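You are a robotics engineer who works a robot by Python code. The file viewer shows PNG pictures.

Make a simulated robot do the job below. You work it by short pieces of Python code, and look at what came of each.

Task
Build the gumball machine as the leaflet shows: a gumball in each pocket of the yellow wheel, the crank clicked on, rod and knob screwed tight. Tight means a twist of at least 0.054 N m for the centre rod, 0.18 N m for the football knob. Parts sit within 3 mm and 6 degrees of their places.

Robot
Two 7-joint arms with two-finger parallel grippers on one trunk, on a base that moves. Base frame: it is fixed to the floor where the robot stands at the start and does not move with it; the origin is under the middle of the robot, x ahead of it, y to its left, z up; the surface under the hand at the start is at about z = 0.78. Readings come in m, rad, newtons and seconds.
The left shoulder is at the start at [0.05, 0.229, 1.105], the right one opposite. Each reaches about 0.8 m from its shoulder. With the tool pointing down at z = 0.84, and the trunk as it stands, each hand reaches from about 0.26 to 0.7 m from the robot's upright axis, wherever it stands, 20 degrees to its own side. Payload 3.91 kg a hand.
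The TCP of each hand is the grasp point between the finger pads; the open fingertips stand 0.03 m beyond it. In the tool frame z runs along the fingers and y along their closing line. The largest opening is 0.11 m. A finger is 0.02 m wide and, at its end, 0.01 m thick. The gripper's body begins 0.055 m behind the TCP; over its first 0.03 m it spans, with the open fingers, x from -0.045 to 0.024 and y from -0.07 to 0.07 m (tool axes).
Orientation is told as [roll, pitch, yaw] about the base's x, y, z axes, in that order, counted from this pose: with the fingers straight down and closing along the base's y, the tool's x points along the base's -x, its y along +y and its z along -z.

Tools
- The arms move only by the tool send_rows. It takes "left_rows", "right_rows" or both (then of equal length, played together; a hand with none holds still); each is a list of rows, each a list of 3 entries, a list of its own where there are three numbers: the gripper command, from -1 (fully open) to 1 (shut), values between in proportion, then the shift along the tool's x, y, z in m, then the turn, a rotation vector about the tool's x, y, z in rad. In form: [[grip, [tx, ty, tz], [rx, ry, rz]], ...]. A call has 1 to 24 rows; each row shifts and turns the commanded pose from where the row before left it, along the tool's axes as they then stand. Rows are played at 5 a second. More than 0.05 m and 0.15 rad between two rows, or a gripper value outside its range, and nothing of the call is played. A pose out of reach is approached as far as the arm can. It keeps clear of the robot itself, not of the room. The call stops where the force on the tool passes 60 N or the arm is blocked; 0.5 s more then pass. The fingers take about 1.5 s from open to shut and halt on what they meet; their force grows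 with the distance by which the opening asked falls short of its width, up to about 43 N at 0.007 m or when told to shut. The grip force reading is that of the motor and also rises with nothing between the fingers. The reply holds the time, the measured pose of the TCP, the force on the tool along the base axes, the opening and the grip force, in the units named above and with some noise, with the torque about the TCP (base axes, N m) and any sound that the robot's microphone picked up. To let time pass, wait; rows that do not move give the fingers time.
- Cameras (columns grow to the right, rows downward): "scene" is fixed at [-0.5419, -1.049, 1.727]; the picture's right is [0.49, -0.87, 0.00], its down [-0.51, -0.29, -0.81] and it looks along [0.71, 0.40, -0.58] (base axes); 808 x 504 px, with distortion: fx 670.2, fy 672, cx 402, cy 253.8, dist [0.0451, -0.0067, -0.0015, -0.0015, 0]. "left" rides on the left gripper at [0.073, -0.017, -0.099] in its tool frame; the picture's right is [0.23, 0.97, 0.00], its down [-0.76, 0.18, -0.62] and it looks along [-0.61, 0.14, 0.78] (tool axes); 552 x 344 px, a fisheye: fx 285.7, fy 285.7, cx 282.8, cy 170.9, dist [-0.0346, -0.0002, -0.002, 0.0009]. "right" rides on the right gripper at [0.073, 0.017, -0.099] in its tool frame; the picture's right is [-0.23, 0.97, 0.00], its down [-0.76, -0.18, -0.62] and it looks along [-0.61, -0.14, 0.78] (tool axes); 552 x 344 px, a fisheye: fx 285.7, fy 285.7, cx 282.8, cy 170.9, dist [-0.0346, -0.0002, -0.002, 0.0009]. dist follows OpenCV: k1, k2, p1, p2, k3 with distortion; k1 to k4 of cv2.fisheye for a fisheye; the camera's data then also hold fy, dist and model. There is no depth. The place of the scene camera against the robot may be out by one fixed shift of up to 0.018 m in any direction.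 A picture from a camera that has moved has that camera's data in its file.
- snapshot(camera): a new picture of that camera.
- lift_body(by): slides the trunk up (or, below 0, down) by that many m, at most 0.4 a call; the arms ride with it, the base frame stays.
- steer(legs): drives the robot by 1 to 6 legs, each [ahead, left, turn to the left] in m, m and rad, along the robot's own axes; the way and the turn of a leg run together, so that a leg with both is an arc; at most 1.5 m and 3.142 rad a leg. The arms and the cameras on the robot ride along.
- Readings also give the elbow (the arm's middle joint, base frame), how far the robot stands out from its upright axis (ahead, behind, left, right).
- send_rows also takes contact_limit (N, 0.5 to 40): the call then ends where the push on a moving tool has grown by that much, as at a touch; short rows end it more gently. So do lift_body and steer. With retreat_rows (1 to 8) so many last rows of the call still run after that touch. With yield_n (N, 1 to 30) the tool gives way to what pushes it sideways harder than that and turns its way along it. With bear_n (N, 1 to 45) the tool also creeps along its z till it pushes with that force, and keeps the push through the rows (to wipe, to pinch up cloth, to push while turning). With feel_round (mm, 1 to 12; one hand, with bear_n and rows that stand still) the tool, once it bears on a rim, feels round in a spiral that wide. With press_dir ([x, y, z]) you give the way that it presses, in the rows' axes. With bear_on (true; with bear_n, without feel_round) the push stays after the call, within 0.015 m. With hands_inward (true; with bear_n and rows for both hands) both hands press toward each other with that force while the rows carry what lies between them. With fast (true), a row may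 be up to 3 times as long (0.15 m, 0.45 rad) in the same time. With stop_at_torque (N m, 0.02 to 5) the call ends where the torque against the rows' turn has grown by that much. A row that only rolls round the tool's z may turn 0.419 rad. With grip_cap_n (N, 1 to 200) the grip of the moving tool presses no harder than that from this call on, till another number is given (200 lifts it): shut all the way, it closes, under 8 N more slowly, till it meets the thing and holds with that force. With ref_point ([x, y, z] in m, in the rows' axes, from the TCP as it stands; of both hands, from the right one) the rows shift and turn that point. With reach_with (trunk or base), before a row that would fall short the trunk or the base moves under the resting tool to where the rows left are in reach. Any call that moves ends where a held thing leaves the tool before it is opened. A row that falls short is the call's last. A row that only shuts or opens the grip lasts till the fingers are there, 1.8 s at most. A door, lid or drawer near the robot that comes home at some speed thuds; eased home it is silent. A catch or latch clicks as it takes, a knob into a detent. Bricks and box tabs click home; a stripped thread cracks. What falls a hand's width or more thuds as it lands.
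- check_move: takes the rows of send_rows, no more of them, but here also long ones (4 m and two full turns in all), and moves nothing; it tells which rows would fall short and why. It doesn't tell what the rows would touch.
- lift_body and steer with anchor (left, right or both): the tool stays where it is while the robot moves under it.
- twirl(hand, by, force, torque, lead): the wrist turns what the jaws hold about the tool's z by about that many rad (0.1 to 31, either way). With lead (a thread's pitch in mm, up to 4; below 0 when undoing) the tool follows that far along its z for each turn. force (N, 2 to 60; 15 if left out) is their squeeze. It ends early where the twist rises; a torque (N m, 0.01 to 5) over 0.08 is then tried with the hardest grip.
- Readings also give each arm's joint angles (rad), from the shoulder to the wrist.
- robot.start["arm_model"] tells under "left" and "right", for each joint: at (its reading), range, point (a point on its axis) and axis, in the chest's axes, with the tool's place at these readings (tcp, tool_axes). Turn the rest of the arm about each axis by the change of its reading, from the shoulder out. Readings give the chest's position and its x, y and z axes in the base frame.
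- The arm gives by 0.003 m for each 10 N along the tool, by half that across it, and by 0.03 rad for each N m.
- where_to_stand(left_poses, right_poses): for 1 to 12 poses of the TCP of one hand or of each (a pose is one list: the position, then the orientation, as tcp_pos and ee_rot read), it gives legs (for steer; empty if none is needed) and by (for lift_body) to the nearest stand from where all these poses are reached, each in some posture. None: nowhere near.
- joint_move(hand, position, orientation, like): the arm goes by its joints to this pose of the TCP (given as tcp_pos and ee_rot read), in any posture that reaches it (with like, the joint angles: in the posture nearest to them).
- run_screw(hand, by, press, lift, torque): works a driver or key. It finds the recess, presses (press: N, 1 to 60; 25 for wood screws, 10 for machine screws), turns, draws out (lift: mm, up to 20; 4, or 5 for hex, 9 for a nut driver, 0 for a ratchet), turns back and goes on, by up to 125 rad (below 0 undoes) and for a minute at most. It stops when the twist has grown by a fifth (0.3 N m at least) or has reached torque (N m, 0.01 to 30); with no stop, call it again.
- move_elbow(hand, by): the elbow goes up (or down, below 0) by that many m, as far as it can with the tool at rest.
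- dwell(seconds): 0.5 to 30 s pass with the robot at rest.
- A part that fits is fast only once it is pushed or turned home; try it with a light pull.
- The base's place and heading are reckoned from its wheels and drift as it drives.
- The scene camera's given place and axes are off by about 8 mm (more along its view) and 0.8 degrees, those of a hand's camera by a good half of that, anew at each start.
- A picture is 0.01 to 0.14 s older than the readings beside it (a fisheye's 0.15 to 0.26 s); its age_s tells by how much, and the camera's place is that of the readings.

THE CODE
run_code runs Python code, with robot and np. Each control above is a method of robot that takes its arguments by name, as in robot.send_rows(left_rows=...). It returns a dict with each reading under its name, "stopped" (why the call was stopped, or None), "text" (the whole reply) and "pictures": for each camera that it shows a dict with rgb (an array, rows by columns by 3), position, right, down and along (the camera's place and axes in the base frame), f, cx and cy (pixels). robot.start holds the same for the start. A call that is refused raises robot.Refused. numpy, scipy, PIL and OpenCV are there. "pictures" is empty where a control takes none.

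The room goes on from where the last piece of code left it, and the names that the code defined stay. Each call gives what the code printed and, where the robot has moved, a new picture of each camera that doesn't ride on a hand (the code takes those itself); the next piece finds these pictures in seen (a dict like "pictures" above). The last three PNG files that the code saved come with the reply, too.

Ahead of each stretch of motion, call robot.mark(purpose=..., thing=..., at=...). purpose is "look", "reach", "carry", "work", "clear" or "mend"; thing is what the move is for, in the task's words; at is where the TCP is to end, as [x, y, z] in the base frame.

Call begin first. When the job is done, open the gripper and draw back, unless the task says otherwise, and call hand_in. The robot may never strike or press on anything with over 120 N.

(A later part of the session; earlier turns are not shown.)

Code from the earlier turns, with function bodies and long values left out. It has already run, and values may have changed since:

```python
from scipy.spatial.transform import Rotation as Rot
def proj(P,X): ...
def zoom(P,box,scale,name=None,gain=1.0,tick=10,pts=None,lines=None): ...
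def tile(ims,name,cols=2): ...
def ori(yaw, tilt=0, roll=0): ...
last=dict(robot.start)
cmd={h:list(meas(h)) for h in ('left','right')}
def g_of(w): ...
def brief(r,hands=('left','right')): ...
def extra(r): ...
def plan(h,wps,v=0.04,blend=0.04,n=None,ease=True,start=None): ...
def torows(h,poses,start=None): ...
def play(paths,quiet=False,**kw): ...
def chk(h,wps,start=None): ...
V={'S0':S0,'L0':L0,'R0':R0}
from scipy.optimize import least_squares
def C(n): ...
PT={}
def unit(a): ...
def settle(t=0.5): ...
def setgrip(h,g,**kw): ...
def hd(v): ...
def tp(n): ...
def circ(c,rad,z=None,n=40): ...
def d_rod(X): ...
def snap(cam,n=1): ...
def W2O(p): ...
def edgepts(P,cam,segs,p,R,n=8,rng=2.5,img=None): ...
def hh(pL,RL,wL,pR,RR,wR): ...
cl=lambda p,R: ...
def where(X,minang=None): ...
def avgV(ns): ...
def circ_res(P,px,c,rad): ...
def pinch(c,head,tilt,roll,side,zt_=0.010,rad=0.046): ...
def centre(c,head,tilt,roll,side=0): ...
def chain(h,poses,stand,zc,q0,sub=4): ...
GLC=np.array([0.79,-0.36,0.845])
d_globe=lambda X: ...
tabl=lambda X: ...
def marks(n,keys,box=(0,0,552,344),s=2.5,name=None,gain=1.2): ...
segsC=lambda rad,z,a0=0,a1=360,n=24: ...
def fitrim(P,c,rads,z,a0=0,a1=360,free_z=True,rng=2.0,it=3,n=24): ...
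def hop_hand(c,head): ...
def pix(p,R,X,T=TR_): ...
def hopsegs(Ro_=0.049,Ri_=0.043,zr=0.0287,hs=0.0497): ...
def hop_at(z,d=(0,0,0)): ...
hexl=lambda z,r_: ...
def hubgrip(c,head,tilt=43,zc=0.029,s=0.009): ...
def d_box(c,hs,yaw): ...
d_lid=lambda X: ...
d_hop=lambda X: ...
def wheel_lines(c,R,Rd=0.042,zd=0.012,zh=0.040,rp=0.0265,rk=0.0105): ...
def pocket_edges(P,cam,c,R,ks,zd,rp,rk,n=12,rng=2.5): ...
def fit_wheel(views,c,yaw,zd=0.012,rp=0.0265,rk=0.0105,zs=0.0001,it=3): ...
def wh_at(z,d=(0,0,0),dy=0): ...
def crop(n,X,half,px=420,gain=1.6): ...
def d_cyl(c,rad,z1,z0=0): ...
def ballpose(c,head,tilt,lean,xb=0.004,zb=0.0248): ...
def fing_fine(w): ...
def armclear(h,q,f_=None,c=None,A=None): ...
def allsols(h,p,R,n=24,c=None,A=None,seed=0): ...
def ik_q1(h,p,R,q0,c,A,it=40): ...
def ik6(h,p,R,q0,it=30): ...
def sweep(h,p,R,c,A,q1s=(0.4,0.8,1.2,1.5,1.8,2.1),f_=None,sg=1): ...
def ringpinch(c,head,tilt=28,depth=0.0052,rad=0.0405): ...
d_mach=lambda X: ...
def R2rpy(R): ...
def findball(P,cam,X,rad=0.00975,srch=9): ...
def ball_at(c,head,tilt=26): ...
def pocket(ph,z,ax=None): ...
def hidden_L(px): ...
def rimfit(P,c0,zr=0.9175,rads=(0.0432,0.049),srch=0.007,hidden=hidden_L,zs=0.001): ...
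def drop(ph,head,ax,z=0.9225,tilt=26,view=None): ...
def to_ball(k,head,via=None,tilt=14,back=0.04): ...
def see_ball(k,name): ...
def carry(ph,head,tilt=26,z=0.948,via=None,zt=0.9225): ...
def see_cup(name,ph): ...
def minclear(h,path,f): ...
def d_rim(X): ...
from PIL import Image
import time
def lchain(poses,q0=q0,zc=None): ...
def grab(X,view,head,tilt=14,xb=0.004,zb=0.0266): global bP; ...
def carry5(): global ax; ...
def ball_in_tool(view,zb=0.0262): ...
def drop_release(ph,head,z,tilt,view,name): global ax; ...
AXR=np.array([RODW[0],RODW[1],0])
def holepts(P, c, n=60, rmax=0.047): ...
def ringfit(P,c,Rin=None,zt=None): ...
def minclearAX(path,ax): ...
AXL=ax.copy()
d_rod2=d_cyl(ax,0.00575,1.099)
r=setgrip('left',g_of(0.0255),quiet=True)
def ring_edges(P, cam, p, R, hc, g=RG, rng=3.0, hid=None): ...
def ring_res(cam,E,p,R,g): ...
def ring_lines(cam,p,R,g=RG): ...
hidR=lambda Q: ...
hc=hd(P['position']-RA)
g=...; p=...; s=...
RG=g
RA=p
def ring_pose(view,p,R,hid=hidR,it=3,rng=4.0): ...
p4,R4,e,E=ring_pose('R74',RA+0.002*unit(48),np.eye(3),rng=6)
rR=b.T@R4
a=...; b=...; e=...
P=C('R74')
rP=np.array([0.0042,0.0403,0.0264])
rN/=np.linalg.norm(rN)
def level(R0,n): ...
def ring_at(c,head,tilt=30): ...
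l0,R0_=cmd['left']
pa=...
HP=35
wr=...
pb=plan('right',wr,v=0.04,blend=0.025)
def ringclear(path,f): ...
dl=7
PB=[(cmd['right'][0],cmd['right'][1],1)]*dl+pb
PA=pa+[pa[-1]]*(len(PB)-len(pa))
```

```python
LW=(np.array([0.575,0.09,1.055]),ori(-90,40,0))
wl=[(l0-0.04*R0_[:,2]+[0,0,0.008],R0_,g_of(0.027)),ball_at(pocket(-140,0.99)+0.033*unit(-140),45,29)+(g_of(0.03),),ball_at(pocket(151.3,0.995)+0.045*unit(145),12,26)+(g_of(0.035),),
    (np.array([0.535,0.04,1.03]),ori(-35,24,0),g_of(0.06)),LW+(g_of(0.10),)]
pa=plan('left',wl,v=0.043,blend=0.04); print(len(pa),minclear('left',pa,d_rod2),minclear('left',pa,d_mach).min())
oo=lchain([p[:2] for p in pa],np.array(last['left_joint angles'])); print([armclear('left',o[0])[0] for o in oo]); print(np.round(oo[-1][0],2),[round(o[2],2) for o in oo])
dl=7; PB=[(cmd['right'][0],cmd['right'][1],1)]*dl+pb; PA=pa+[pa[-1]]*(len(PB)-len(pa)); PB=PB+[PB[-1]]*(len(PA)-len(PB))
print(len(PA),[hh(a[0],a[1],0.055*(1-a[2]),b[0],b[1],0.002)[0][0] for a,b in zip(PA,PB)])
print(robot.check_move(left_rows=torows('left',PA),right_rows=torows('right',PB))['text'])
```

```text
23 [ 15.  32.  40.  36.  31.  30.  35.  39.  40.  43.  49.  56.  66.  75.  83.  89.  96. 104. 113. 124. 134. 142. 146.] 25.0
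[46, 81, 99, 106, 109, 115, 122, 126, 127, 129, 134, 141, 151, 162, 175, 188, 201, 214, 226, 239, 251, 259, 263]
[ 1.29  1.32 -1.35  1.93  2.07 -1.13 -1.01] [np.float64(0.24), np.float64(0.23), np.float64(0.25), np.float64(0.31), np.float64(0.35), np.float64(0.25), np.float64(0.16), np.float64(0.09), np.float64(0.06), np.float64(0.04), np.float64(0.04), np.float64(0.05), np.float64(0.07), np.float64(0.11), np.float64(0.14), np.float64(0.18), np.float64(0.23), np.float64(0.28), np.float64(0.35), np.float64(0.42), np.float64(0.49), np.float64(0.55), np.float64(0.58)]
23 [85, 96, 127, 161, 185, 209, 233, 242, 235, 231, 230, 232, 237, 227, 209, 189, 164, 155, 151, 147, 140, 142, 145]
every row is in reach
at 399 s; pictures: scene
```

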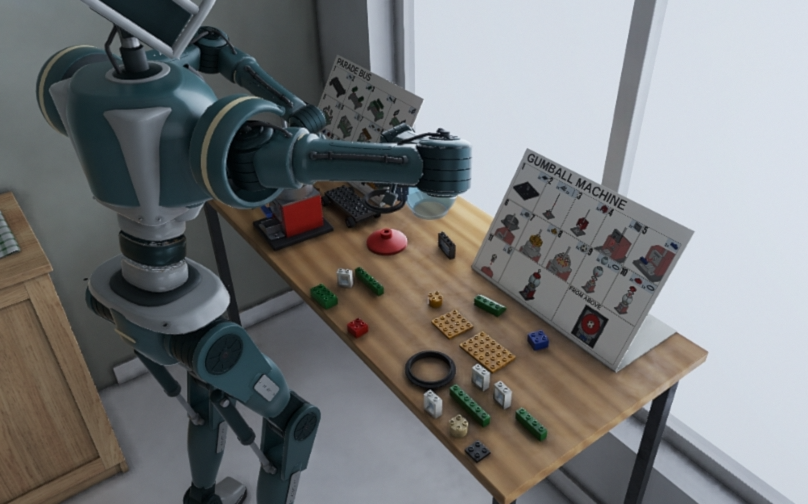

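```python
pb=plan('right',[ring_at([0.55,-0.24,1.135],32)+(1,),ring_at(AXR+[0,0,1.135]-0.010*unit(HP),HP)+(1,)],n=14,blend=0.05)
PB=[(cmd['right'][0],cmd['right'][1],1)]*(len(pa)-len(pb))+pb
print(ringclear(pb,d_rod),[hh(a[0],a[1],0.055*(1-a[2]),b[0],b[1],0.002)[0][0] for a,b in zip(pa,PB)])
robot.mark(purpose='carry',thing='black ring',at=W2O(ring_at(AXR+[0,0,0.9255],HP)[0]))
r=play({'left':pa,'right':PB},quiet=True); settle(); brief(last,['left','right'])
V['R77']=snap('right',6); V['L96']=snap('left',6)
tile([Image.fromarray(C(k)['rgb']).resize((1104,688)) for k in ('R77','L96')],'a.png',cols=1)
```

```text
[210. 195. 179. 163. 148. 132. 116.  95.  72.  48.  26.  18.  26.  32.] [85, 96, 127, 161, 185, 209, 233, 254, 269, 274, 271, 271, 273, 277, 281, 284, 281, 272, 255, 237, 221, 208, 201]
t=404.8 stop=None
 left p=[0.5799 0.0818 1.054 ] rpy=[ -0.2 -40.2 -90.5] F=[-0.2, 0.2, 0.0] T=[-0.02, 0.01, -0.01] open=0.1005 gf=0.2 q=[ 1.85  1.31 -2.    1.94  2.21 -1.   -1.1 ]
 right p=[ 0.5628 -0.139   1.1601] rpy=[ -1.7 -30.8  34.9] F=[0.5, -1.1, -0.8] T=[0.03, 0.0, -0.01] open=0.0019 gf=42.9 q=[ 2.03  0.4  -1.72  2.01 -1.62  1.12 -2.17]
at 405 s; pictures: scene, a.png
```

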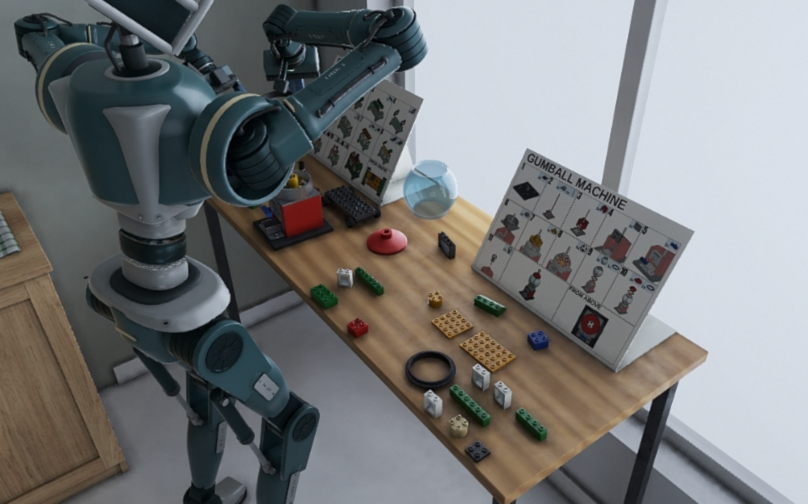

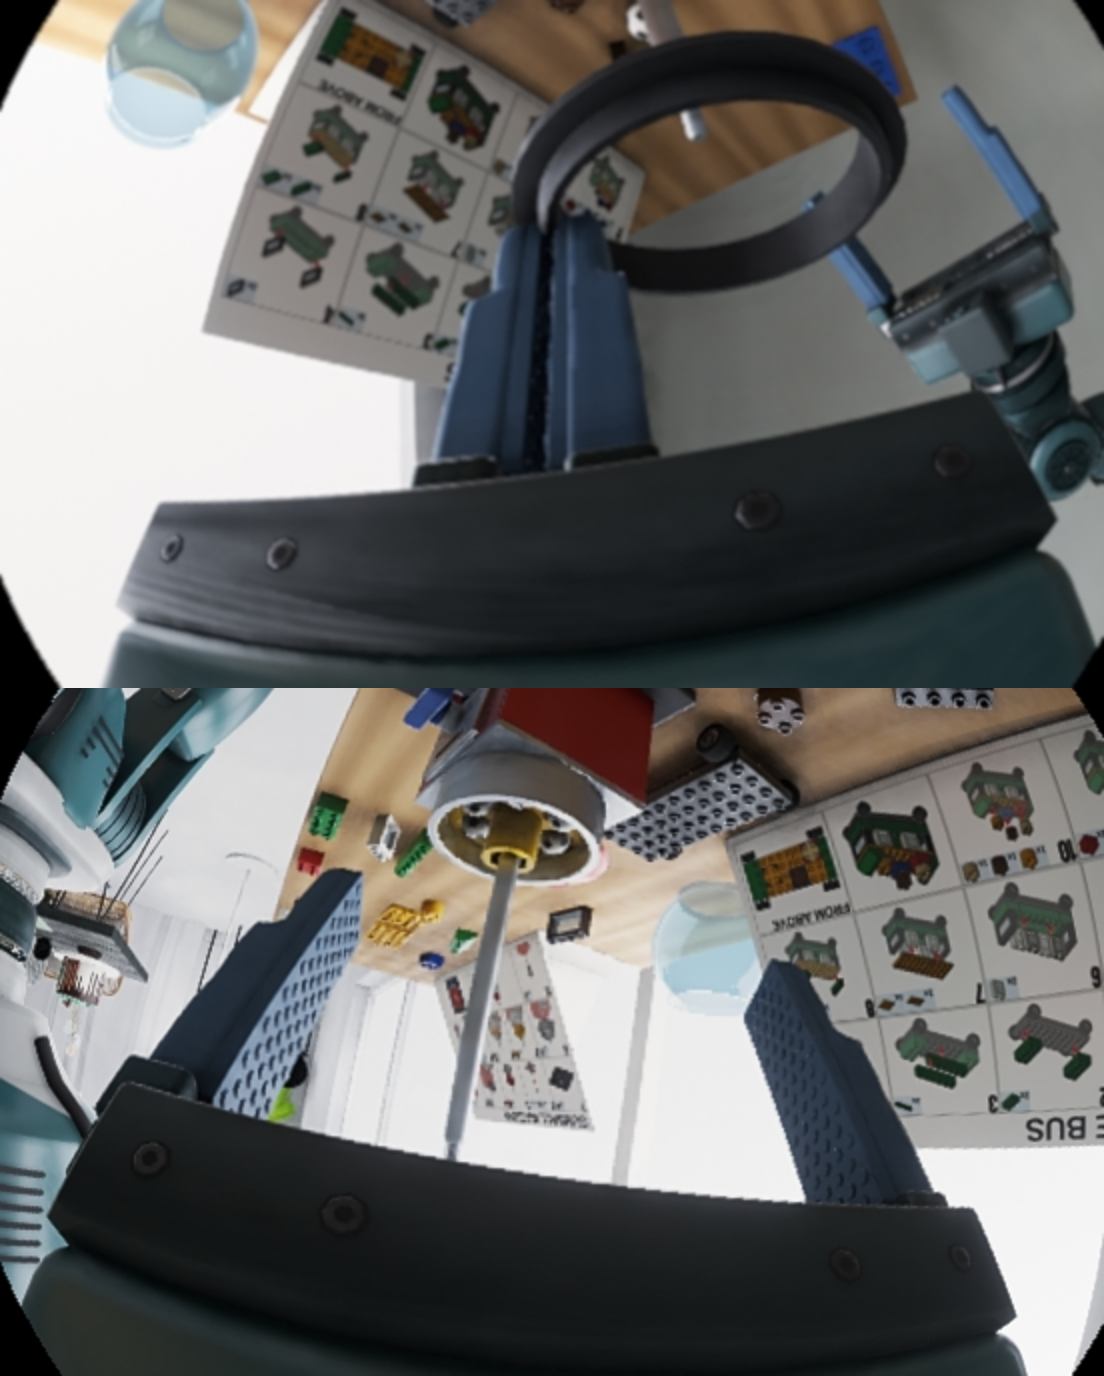

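```python
P=C('R77'); print(proj(P,np.array([AXR+[0,0,1.099],AXR+[0,0,1.03]])))
q=proj(P,np.array([AXR+[0,0,1.097]]))[0]
assert np.linalg.norm(q-[347.5,66.5])<12
cmd['right'][0]=tp('R77')[0]
pb=plan('right',[ring_at(AXR+[0,0,0.99]-0.010*unit(HP),HP)+(1,),ring_at(AXR+[0,0,0.942]-0.001*unit(HP),HP)+(1,)],v=0.035,blend=0.03)
print(minclear('right',pb,d_rod))
r=play({'right':pb},quiet=True); settle(); brief(last,['right'])
V['R78']=snap('right',8); V['L97']=snap('left',8)
zoom(C('R78'),(230,0,470,170),6,'a.png',gain=1.6)
zoom(C('L97'),(190,10,330,130),9,'b.png',gain=1.4)
```

```text
[[346.1703  65.7181]
 [324.2216  -1.0863]]
[32. 23. 19. 19. 16. 14. 14. 12.]
t=407.2 stop=None
 right p=[ 0.5727 -0.13    0.9691] rpy=[ -1.7 -30.8  34.9] F=[-0.1, 0.8, -0.6] T=[0.02, 0.0, 0.04] open=0.0019 gf=43.1 q=[ 1.68  0.29 -2.    1.95 -2.19  0.93 -1.91]
at 407 s; pictures: scene, a.png, b.png
```

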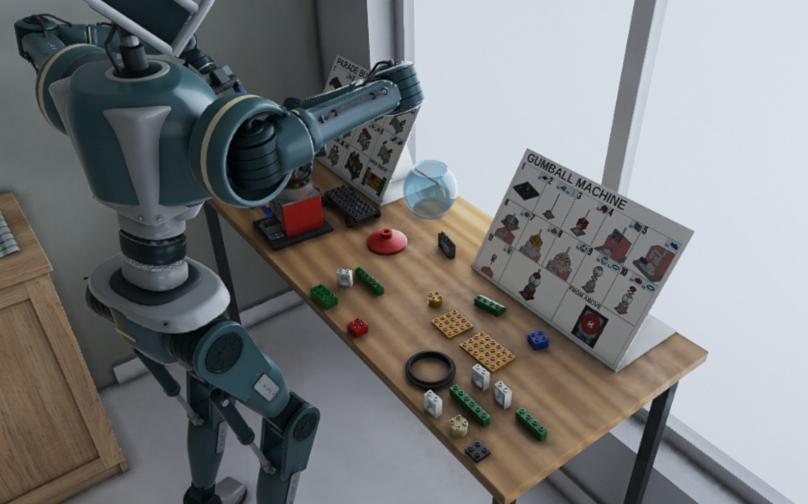

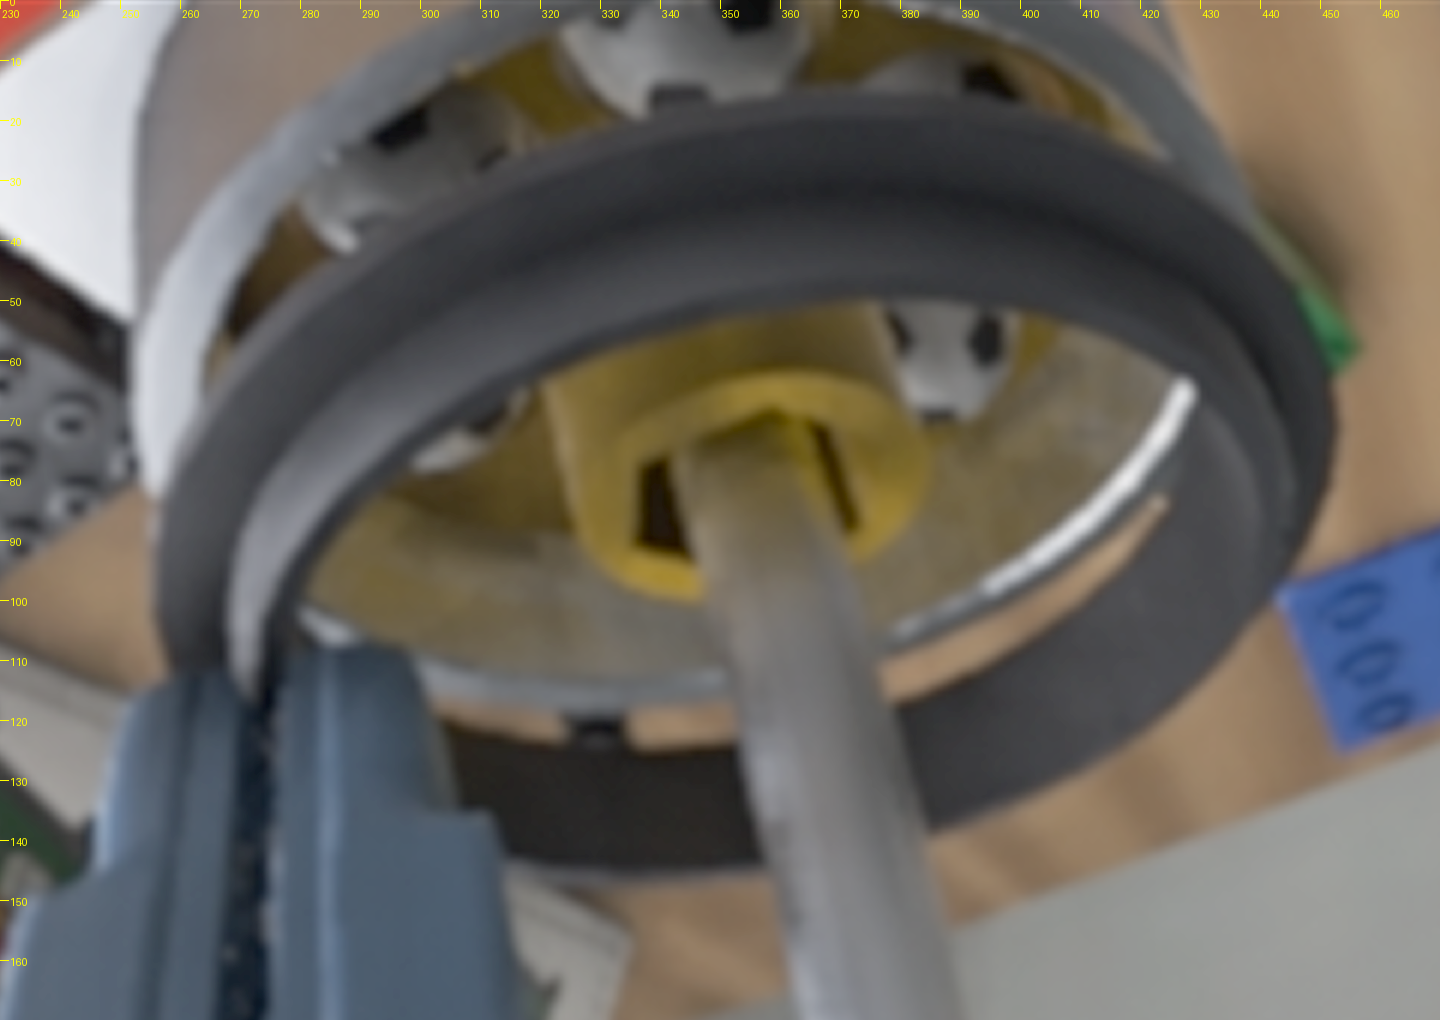

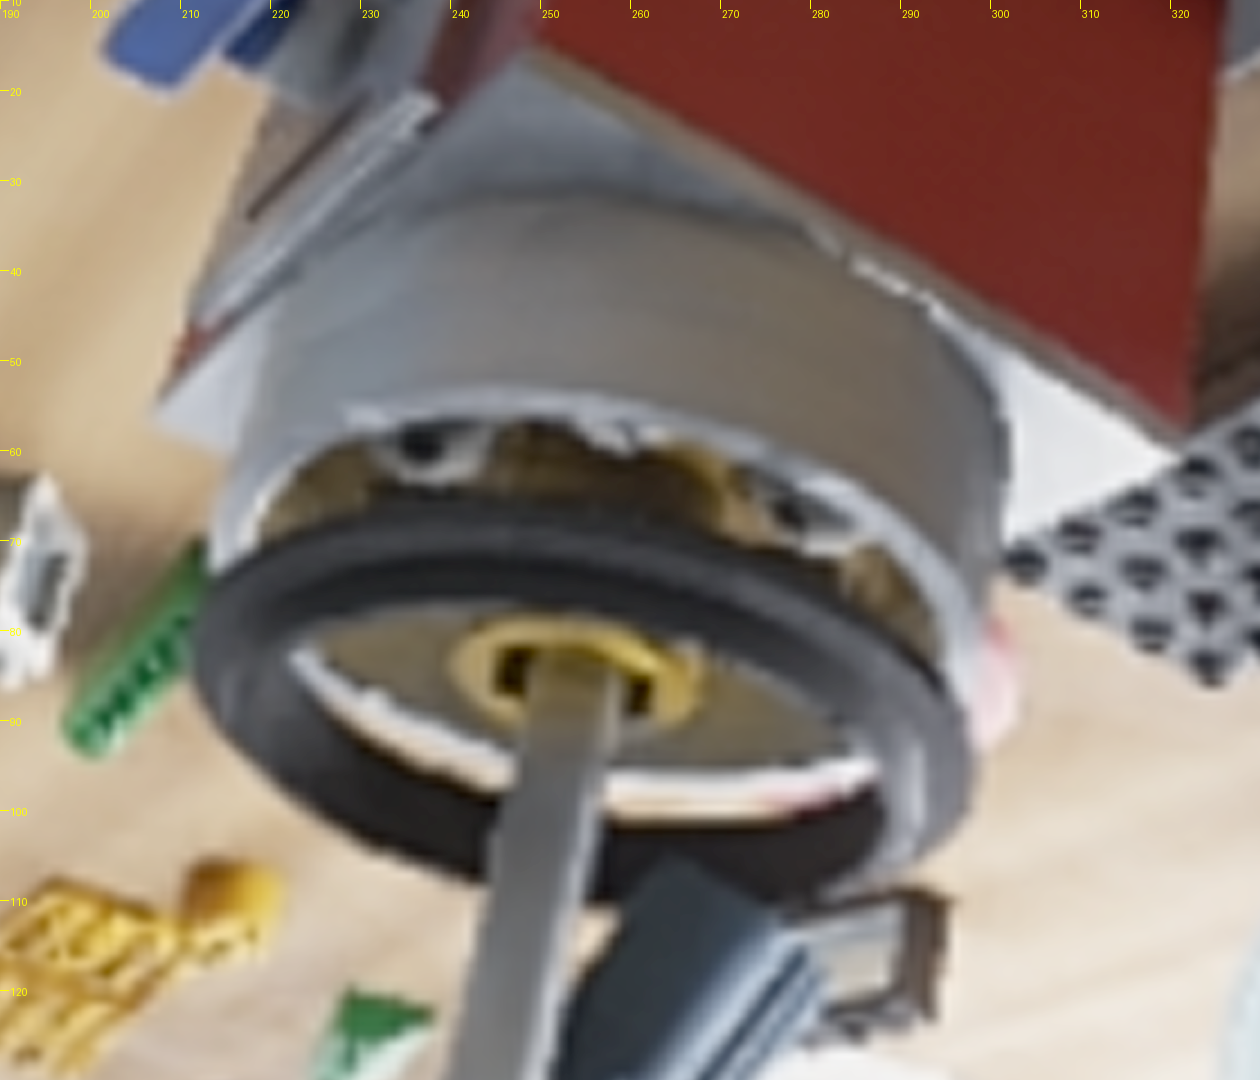

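```python
P=C('R78')
OUT=np.array([(251.7,60),(253,76),(256,44),(266,30),(281,18),(303,4),(411,3),(424,16),(436,32),(310,117.3),(330,117.5),(350,115.7),(380,109.3),(400,100.5),(418,87)])
IN=np.array([(263.5,60),(268,47),(278,33),(296,17.5),(320,4),(395,4),(410,16),(423,27),(330,113),(350,111.3),(378,105.5),(396,97),(412,85),(425,66)])
def cupfit(P,IN,OUT,c0):
    s=least_squares(lambda x:np.r_[circ_res(P,IN,x[:3],x[3]) if len(IN) else [],circ_res(P,OUT,x[:3],x[4]),(x[3]-0.0432)/0.0003,(x[4]-0.0485)/0.0003],np.r_[c0,0.0432,0.049],x_scale=0.001,loss='soft_l1'); return s.x,np.round(s.fun,1)
x,res=cupfit(P,IN,OUT,AXR+[0,0,0.9185]); print(np.round(x,4),res); cR=x[:3]
a,b=tp('R78'); p5,R5,e,E5=ring_pose('R78',a+b@rP,b@level(np.eye(3),rN).T,hid=lambda Q:hidR(Q)|((Q[:,1]>85)&(Q[:,0]>345)&(Q[:,0]<392)))
print('ring',np.round(p5,4),np.round(R5[:,2],3),e,'nominal',np.round(a+b@rP,4),np.round(b@rN,3),'ring - cup',np.round((a+b@rP-cR)*1000,1))
zoom(P,(230,0,470,170),6,'a.png',gain=1.6,lines=[proj(P,circ(cR,r_)) for r_ in x[3:]]+ring_lines(P,p5,R5,RG))
P=C('L97'); cL,e=rimfit(C('L96'),AXL,zr=0.9185,zs=0.001,srch=0.006,hidden=lambda Q:np.zeros(len(Q),bool)); print('left cup',cL,e)
p6,R6,e,E6=ring_pose('L97',cL+(a+b@rP-cR),np.eye(3),hid=lambda Q:(Q[:,1]>93)&(Q[:,0]>242)&(Q[:,0]<282),rng=2.5); print('left ring - cup',np.round((p6-cL)*1000,1),np.round(R6[:,2],3),e)
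zoom(P,(190,10,330,130),9,'b.png',gain=1.4,lines=[proj(P,circ(cL,r_)) for r_ in x[3:]]+ring_lines(P,p6,R6,RG))
```

```text
[ 0.5557 -0.087   0.9193  0.0433  0.0484] [-0.1  0.2  0.1  0.3  1.9  1.6 -1.6  0.2 -1.9 -2.6  0.7  0.7  0.4 -0.9  0.6 -0.2  1.2  0.4 -1.6 -1.6 -0.5 -2.3 -0.1  0.9 -1.4 -1.9  1.   1.8  0.8  0.4 -0.3]
ring [ 0.5547 -0.0862  0.9427] [ 0.755  0.551 -0.356] 1.11 nominal [ 0.5564 -0.0855  0.9428] [-0.001 -0.002  1.   ] ring - cup [ 0.7  1.5 23.5]
left cup [ 0.5542 -0.0875  0.9168] 0.32
left ring - cup [ 1.   2.8 24.5] [0.001 0.021 1.   ] 0.44
at 407 s; pictures: a.png, b.png
```

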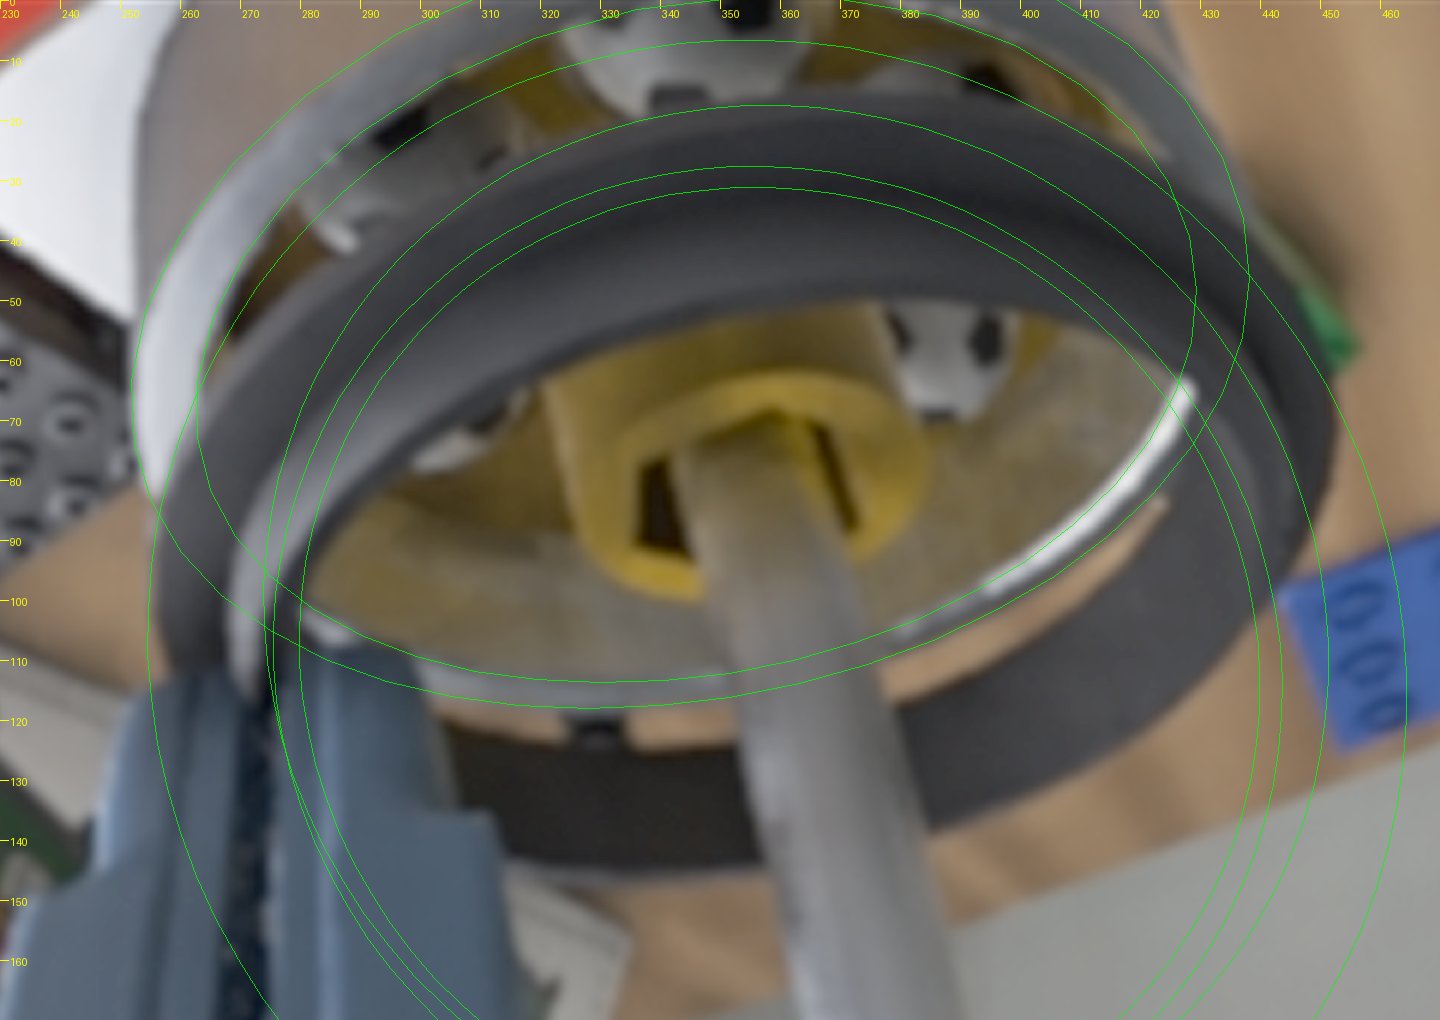

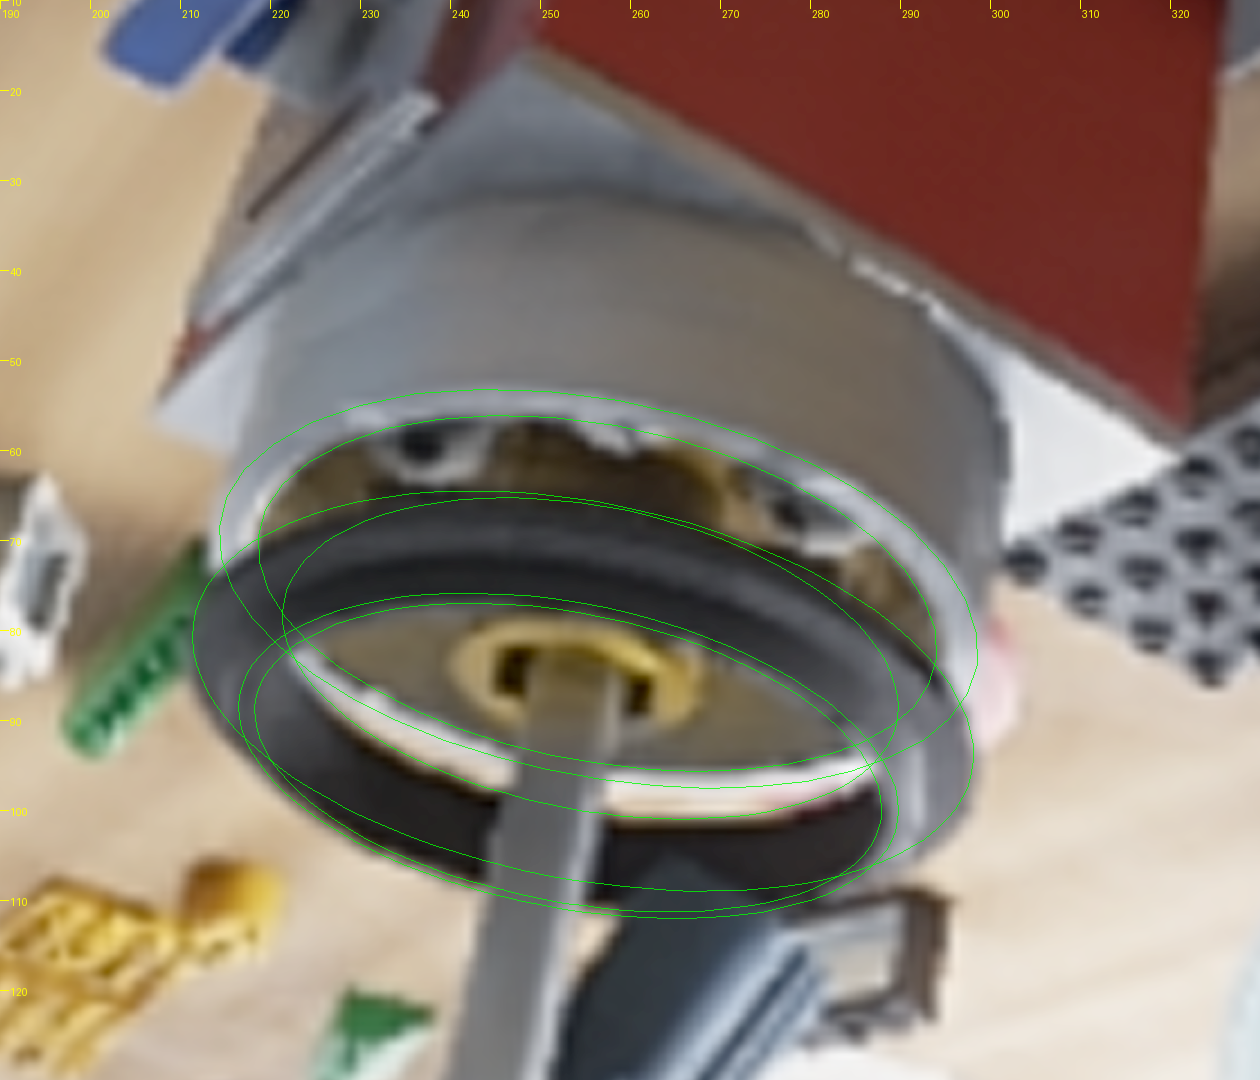

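```python
p0,R0_=cmd['right']; dxy=np.array([-0.0009,-0.0016,0])
path=[(p0+dxy*min(1,k/2)+[0,0,-d],R0_,1) for k,d in zip(range(1,8),(0.003,0.006,0.009,0.012,0.0145,0.0165,0.018))]
r=play({'right':path},contact_limit=3); 
V['R79']=snap('right',8); V['L98']=snap('left',8); print(np.round((tp('R79')[0]-tp('R78')[0])*1000,1))
zoom(C('R79'),(230,0,470,170),6,'a.png',gain=1.6)
zoom(C('L98'),(190,10,330,130),9,'b.png',gain=1.4)
```

```text
> right joints allow a turn about the tool's z of: [5.934, -1.92]
  > stops so far: 1
  > stopped in row 7 (right hand): the force on the tool changed by as much as was asked; the commanded pose now lies on the row's line, as far along as the tool got
t=409.1 stop=stopped in row 7 (right hand): the force on the tool changed by as much as was asked; the commanded pose now lies on the row's line, as far along as the tool got
 right p=[ 0.5737 -0.1308  0.9537] rpy=[ -1.7 -30.8  34.9] F=[-0.5, -0.3, 0.6] T=[-0.01, 0.0, 0.04] open=0.0019 gf=43.0 q=[ 1.64  0.28 -2.02  1.94 -2.23  0.92 -1.9 ]
  err right [0. 0. 0.] [0. 0. 0.]
[ -1.   -0.8 -15.4]
at 409 s; pictures: scene, a.png, b.png
```

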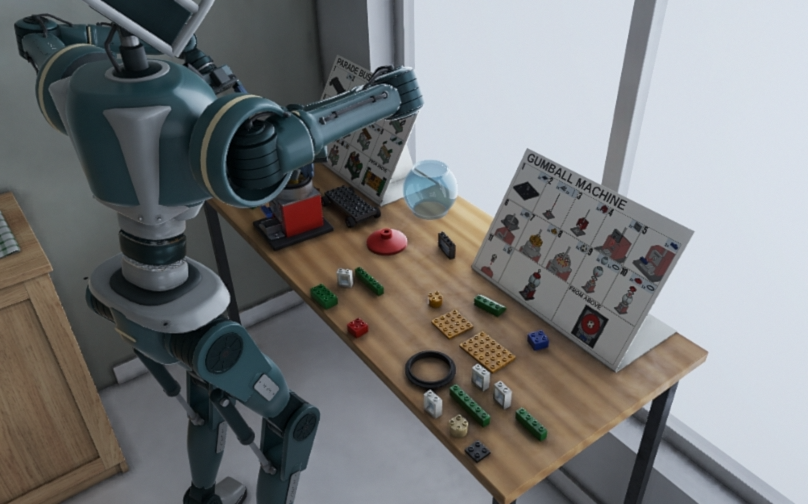

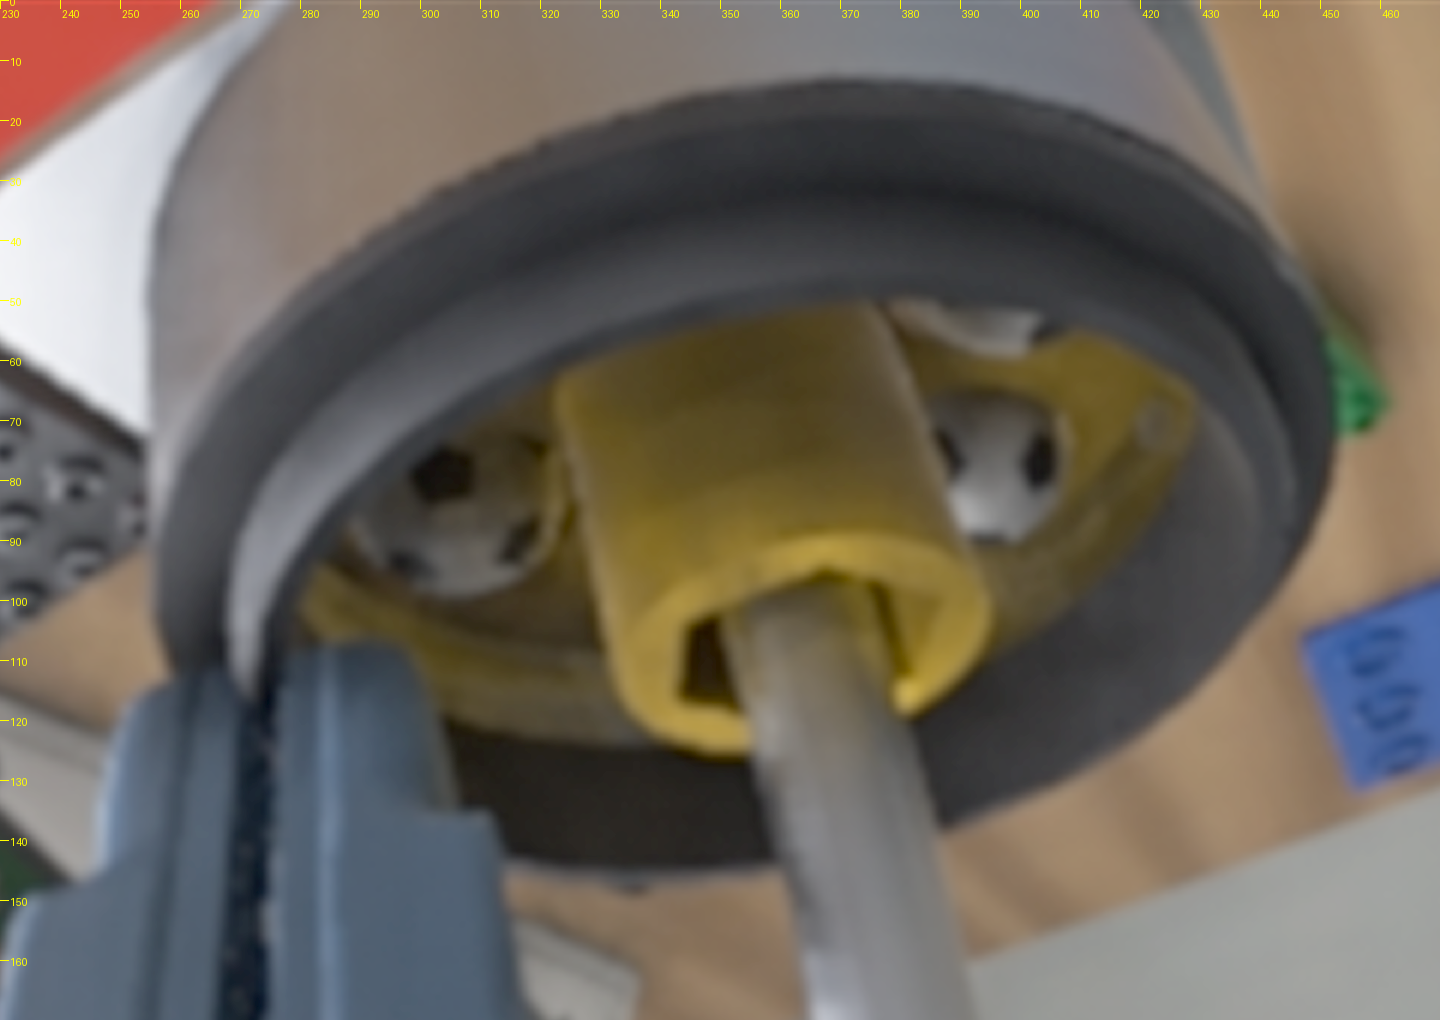

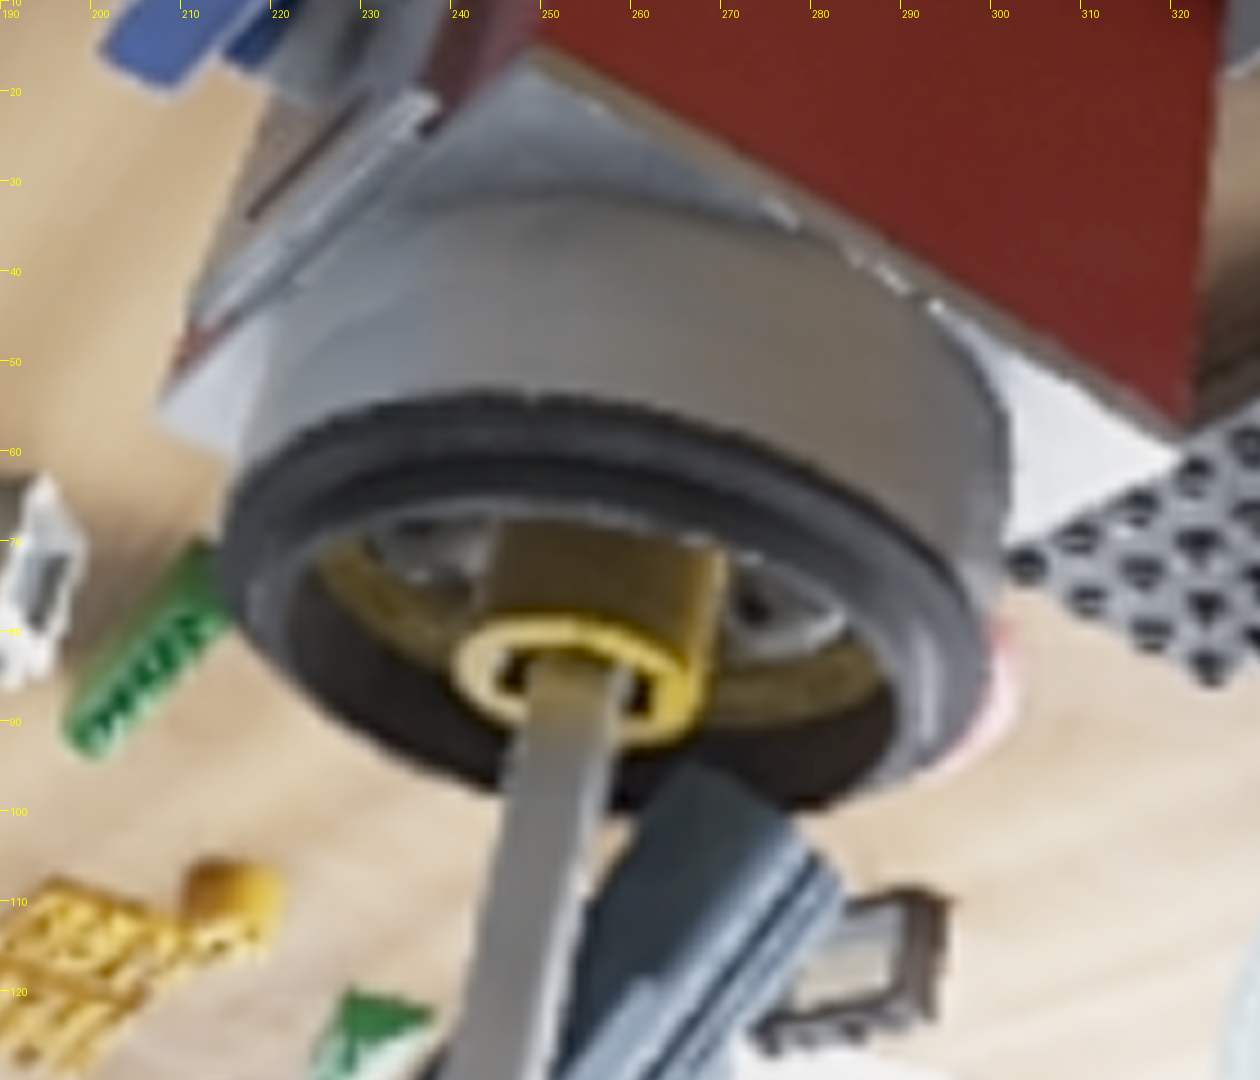

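```python
robot.mark(purpose='clear',thing='black ring',at=W2O(cmd['right'][0]))
r=setgrip('right',g_of(0.013),quiet=True); brief(r,['right'])
V['R80']=snap('right',8); V['L99']=snap('left',8)
P=C('L99'); p6,R6,e,E6=ring_pose('L99',cL+[0,0,0.0085],np.eye(3),hid=lambda Q:(Q[:,1]>88)&(Q[:,0]>242)&(Q[:,0]<286)|((Q[:,1]>76)&(Q[:,0]>238)&(Q[:,0]<271)),rng=2.0); print('left ring - cup',np.round((p6-cL)*1000,1),np.round(R6[:,2],3),e)
tile([zoom(C('R80'),(230,0,470,170),4,gain=1.6),zoom(C('L99'),(190,10,330,130),6,gain=1.4)],'a.png')
print(PT.keys(), {k:np.round(v,3) for k,v in PT.items() if k in ('globe','lid','knob','ringB','ring2','ring1')})
```

```text
t=409.6 stop=None
 right p=[ 0.5738 -0.1308  0.9538] rpy=[ -1.8 -30.8  34.9] F=[-0.6, -1.1, 0.1] T=[-0.01, 0.02, 0.03] open=0.0127 gf=0.0 q=[ 1.64  0.28 -2.02  1.94 -2.23  0.92 -1.9 ]
left ring - cup [ 0.4  3.5 10.1] [0.004 0.012 1.   ] 0.26
dict_keys(['hA', 'hB', 'eAf', 'eAr', 'eBf', 'eBr', 'wA', 'wB', 'ra', 'rb', 'rc', 'rd', 'hopNR', 'o1', 'o2', 'leaf', 'hopNL', 'lid', 'hopFL', 'pinR', 'pinL', 'pFR', 'pFL', 'pBR', 'cFR', 'cNL', 'cFL', 'knob', 'g1', 'g2', 'g4', 'g5', 'g6', 'y1', 'y2', 'y3', 'pBL', 'stud', 'boss', 'cpA', 'cpB', 'cpC', 'cpD', 'cpH', 's1', 's2', 's3', 's4', 'chNR', 'hub', 'bus']) {'lid': array([ 0.599, -0.328,  0.816]), 'knob': array([0.688, 0.031, 0.813])}
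at 410 s; pictures: scene, a.png
```

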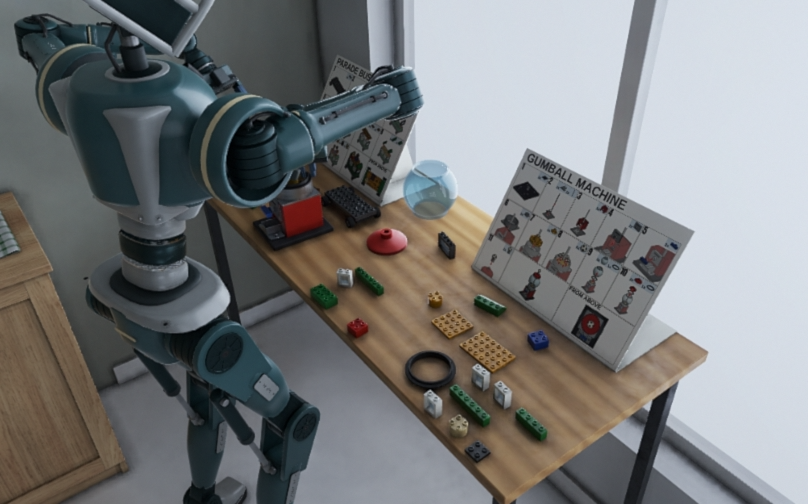

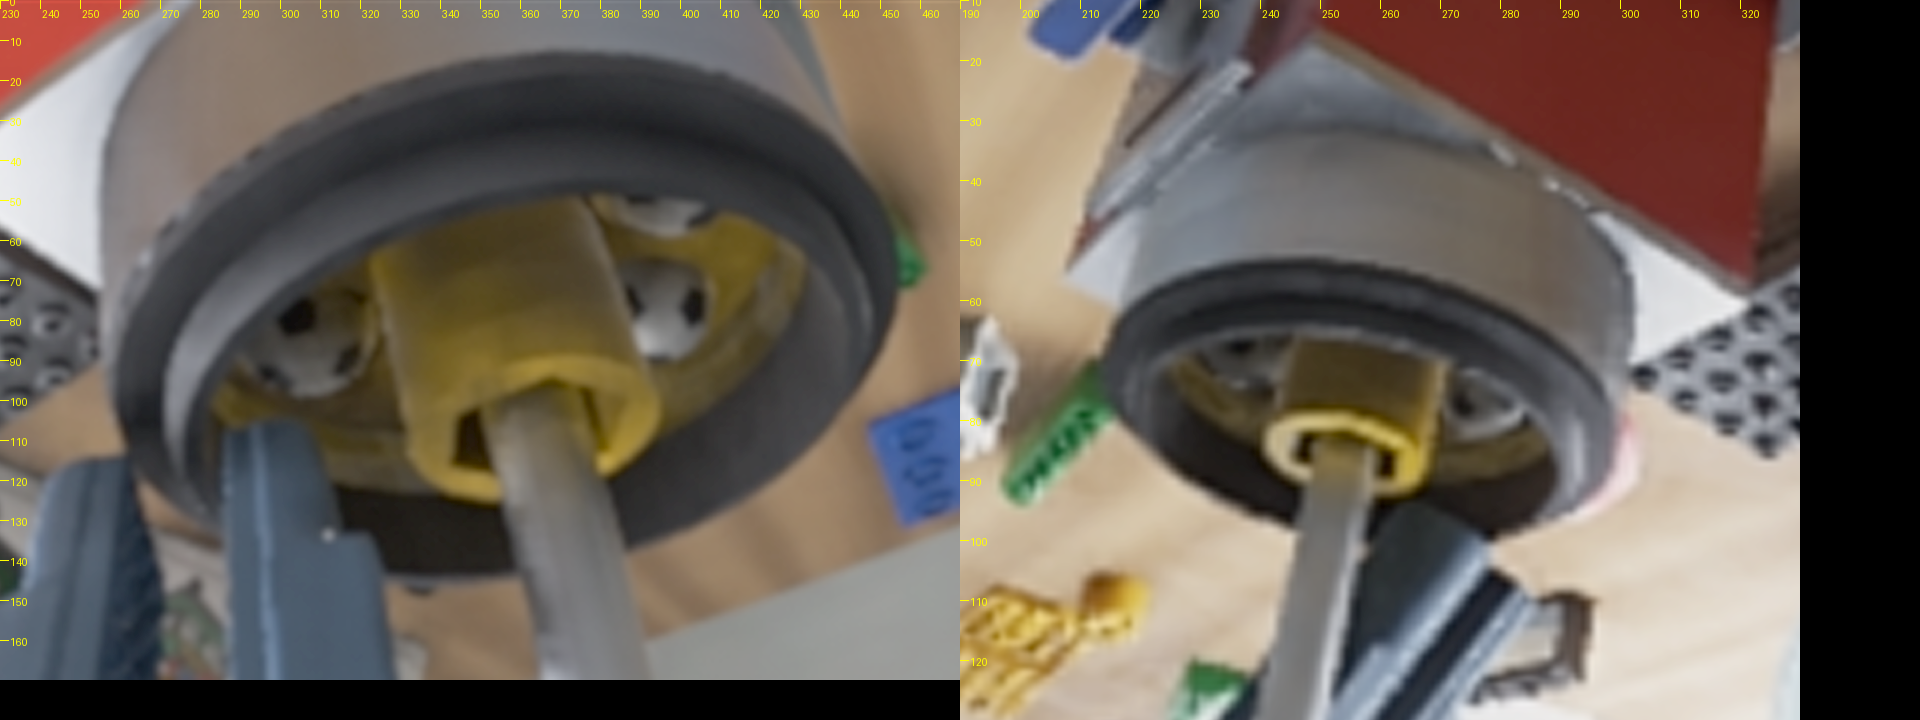

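```python
V['S81']=snap('scene',8)
out=[]
for k in V:
    if k[0] in 'LRS' and k[1:].isdigit():
        P=C(k); d=GLC-P['position']; 
        if d@P['along']/np.linalg.norm(d)>0.5 and k[0]!='S':
            q=proj(P,GLC[None])[0]
            if 30<q[0]<520 and 20<q[1]<200 and np.linalg.norm(d)<0.55: out.append((k,np.round(q).tolist(),round(np.linalg.norm(d),3),round(np.degrees(np.arcsin(-d[2]/np.linalg.norm(d))))))
print(out)
ims=[]
for k in ('S81','R71','R77','R73'):
    P=C(k); q=proj(P,GLC[None])[0]; s=0.105*P['f']/np.linalg.norm(GLC-P['position'])
    ims.append(zoom(P,(q[0]-s,q[1]-s,q[0]+s,q[1]+s),380/s,gain=0.8))
tile(ims,'a.png')
```

```text
[('R11', [339.0, 176.0], np.float64(0.474), 49), ('L11', [103.0, 139.0], np.float64(0.524), 43), ('L15', [157.0, 66.0], np.float64(0.473), 20), ('L25', [124.0, 117.0], np.float64(0.538), 35), ('R28', [237.0, 175.0], np.float64(0.528), 17), ('R29', [237.0, 175.0], np.float64(0.528), 17), ('R30', [237.0, 175.0], np.float64(0.528), 17), ('R31', [237.0, 175.0], np.float64(0.528), 17), ('L33', [342.0, 71.0], np.float64(0.543), 14), ('R33', [237.0, 175.0], np.float64(0.528), 17), ('L34', [342.0, 71.0], np.float64(0.543), 14), ('R34', [237.0, 175.0], np.float64(0.528), 17), ('L35', [344.0, 68.0], np.float64(0.542), 13), ('R35', [237.0, 175.0], np.float64(0.528), 17), ('L36', [345.0, 67.0], np.float64(0.542), 13), ('R36', [237.0, 175.0], np.float64(0.528), 17), ('L37', [336.0, 67.0], np.float64(0.542), 12), ('R37', [237.0, 175.0], np.float64(0.528), 17), ('L38', [335.0, 69.0], np.float64(0.542), 13), ('R38', [237.0, 175.0], np.float64(0.528), 17), ('L39', [345.0, 52.0], np.float64(0.537), 7), ('R39', [237.0, 175.0], np.float64(0.528), 17), ('L40', [59.0, 72.0], np.float64(0.521), 13), ('L41', [46.0, 83.0], np.float64(0.498), 16), ('L42',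 [45.0, 84.0], np.float64(0.497), 16), ('L43', [46.0, 83.0], np.float64(0.497), 16), ('L45', [349.0, 40.0], np.float64(0.549), 8), ('L46', [351.0, 41.0], np.float64(0.546), 8), ('L47', [351.0, 41.0], np.float64(0.545), 8), ('R51', [116.0, 84.0], np.float64(0.499), 38), ('R52', [69.0, 24.0], np.float64(0.501), 45), ('R53', [62.0, 35.0], np.float64(0.483), 43), ('R54', [61.0, 36.0], np.float64(0.481), 42), ('R55', [61.0, 36.0], np.float64(0.481), 42), ('R59', [456.0, 97.0], np.float64(0.256), 16), ('R60', [509.0, 168.0], np.float64(0.206), 0), ('R61', [509.0, 168.0], np.float64(0.206), 0), ('R62', [56.0, 29.0], np.float64(0.537), 38), ('R63', [34.0, 135.0], np.float64(0.443), 19), ('R64', [31.0, 151.0], np.float64(0.435), 16), ('R65', [30.0, 151.0], np.float64(0.436), 16), ('R66', [32.0, 157.0], np.float64(0.435), 15), ('R67', [32.0, 157.0], np.float64(0.435), 15), ('L86', [179.0, 179.0], np.float64(0.512), 20), ('L87', [174.0, 190.0], np.float64(0.508), 18), ('L88', [174.0, 190.0], np.float64(0.508), 18), ('L90', [43.0, 92.0], np.float64(0.45), 24), ('L91', [36.0, 107.0], np.float64(0.442), 21), ('R76', [248.0, 147.0], np.float64(0.382), 27), ('R77', [82.0, 30.0], np.float64(0.517), 44), ('R78', [33.0, 127.0], np.float64(0.403), 24), ('R79', [30.0, 137.0], np.float64(0.398), 22), ('R80', [30.0, 137.0], np.float64(0.398), 22)]
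at 410 s; pictures: a.png
```

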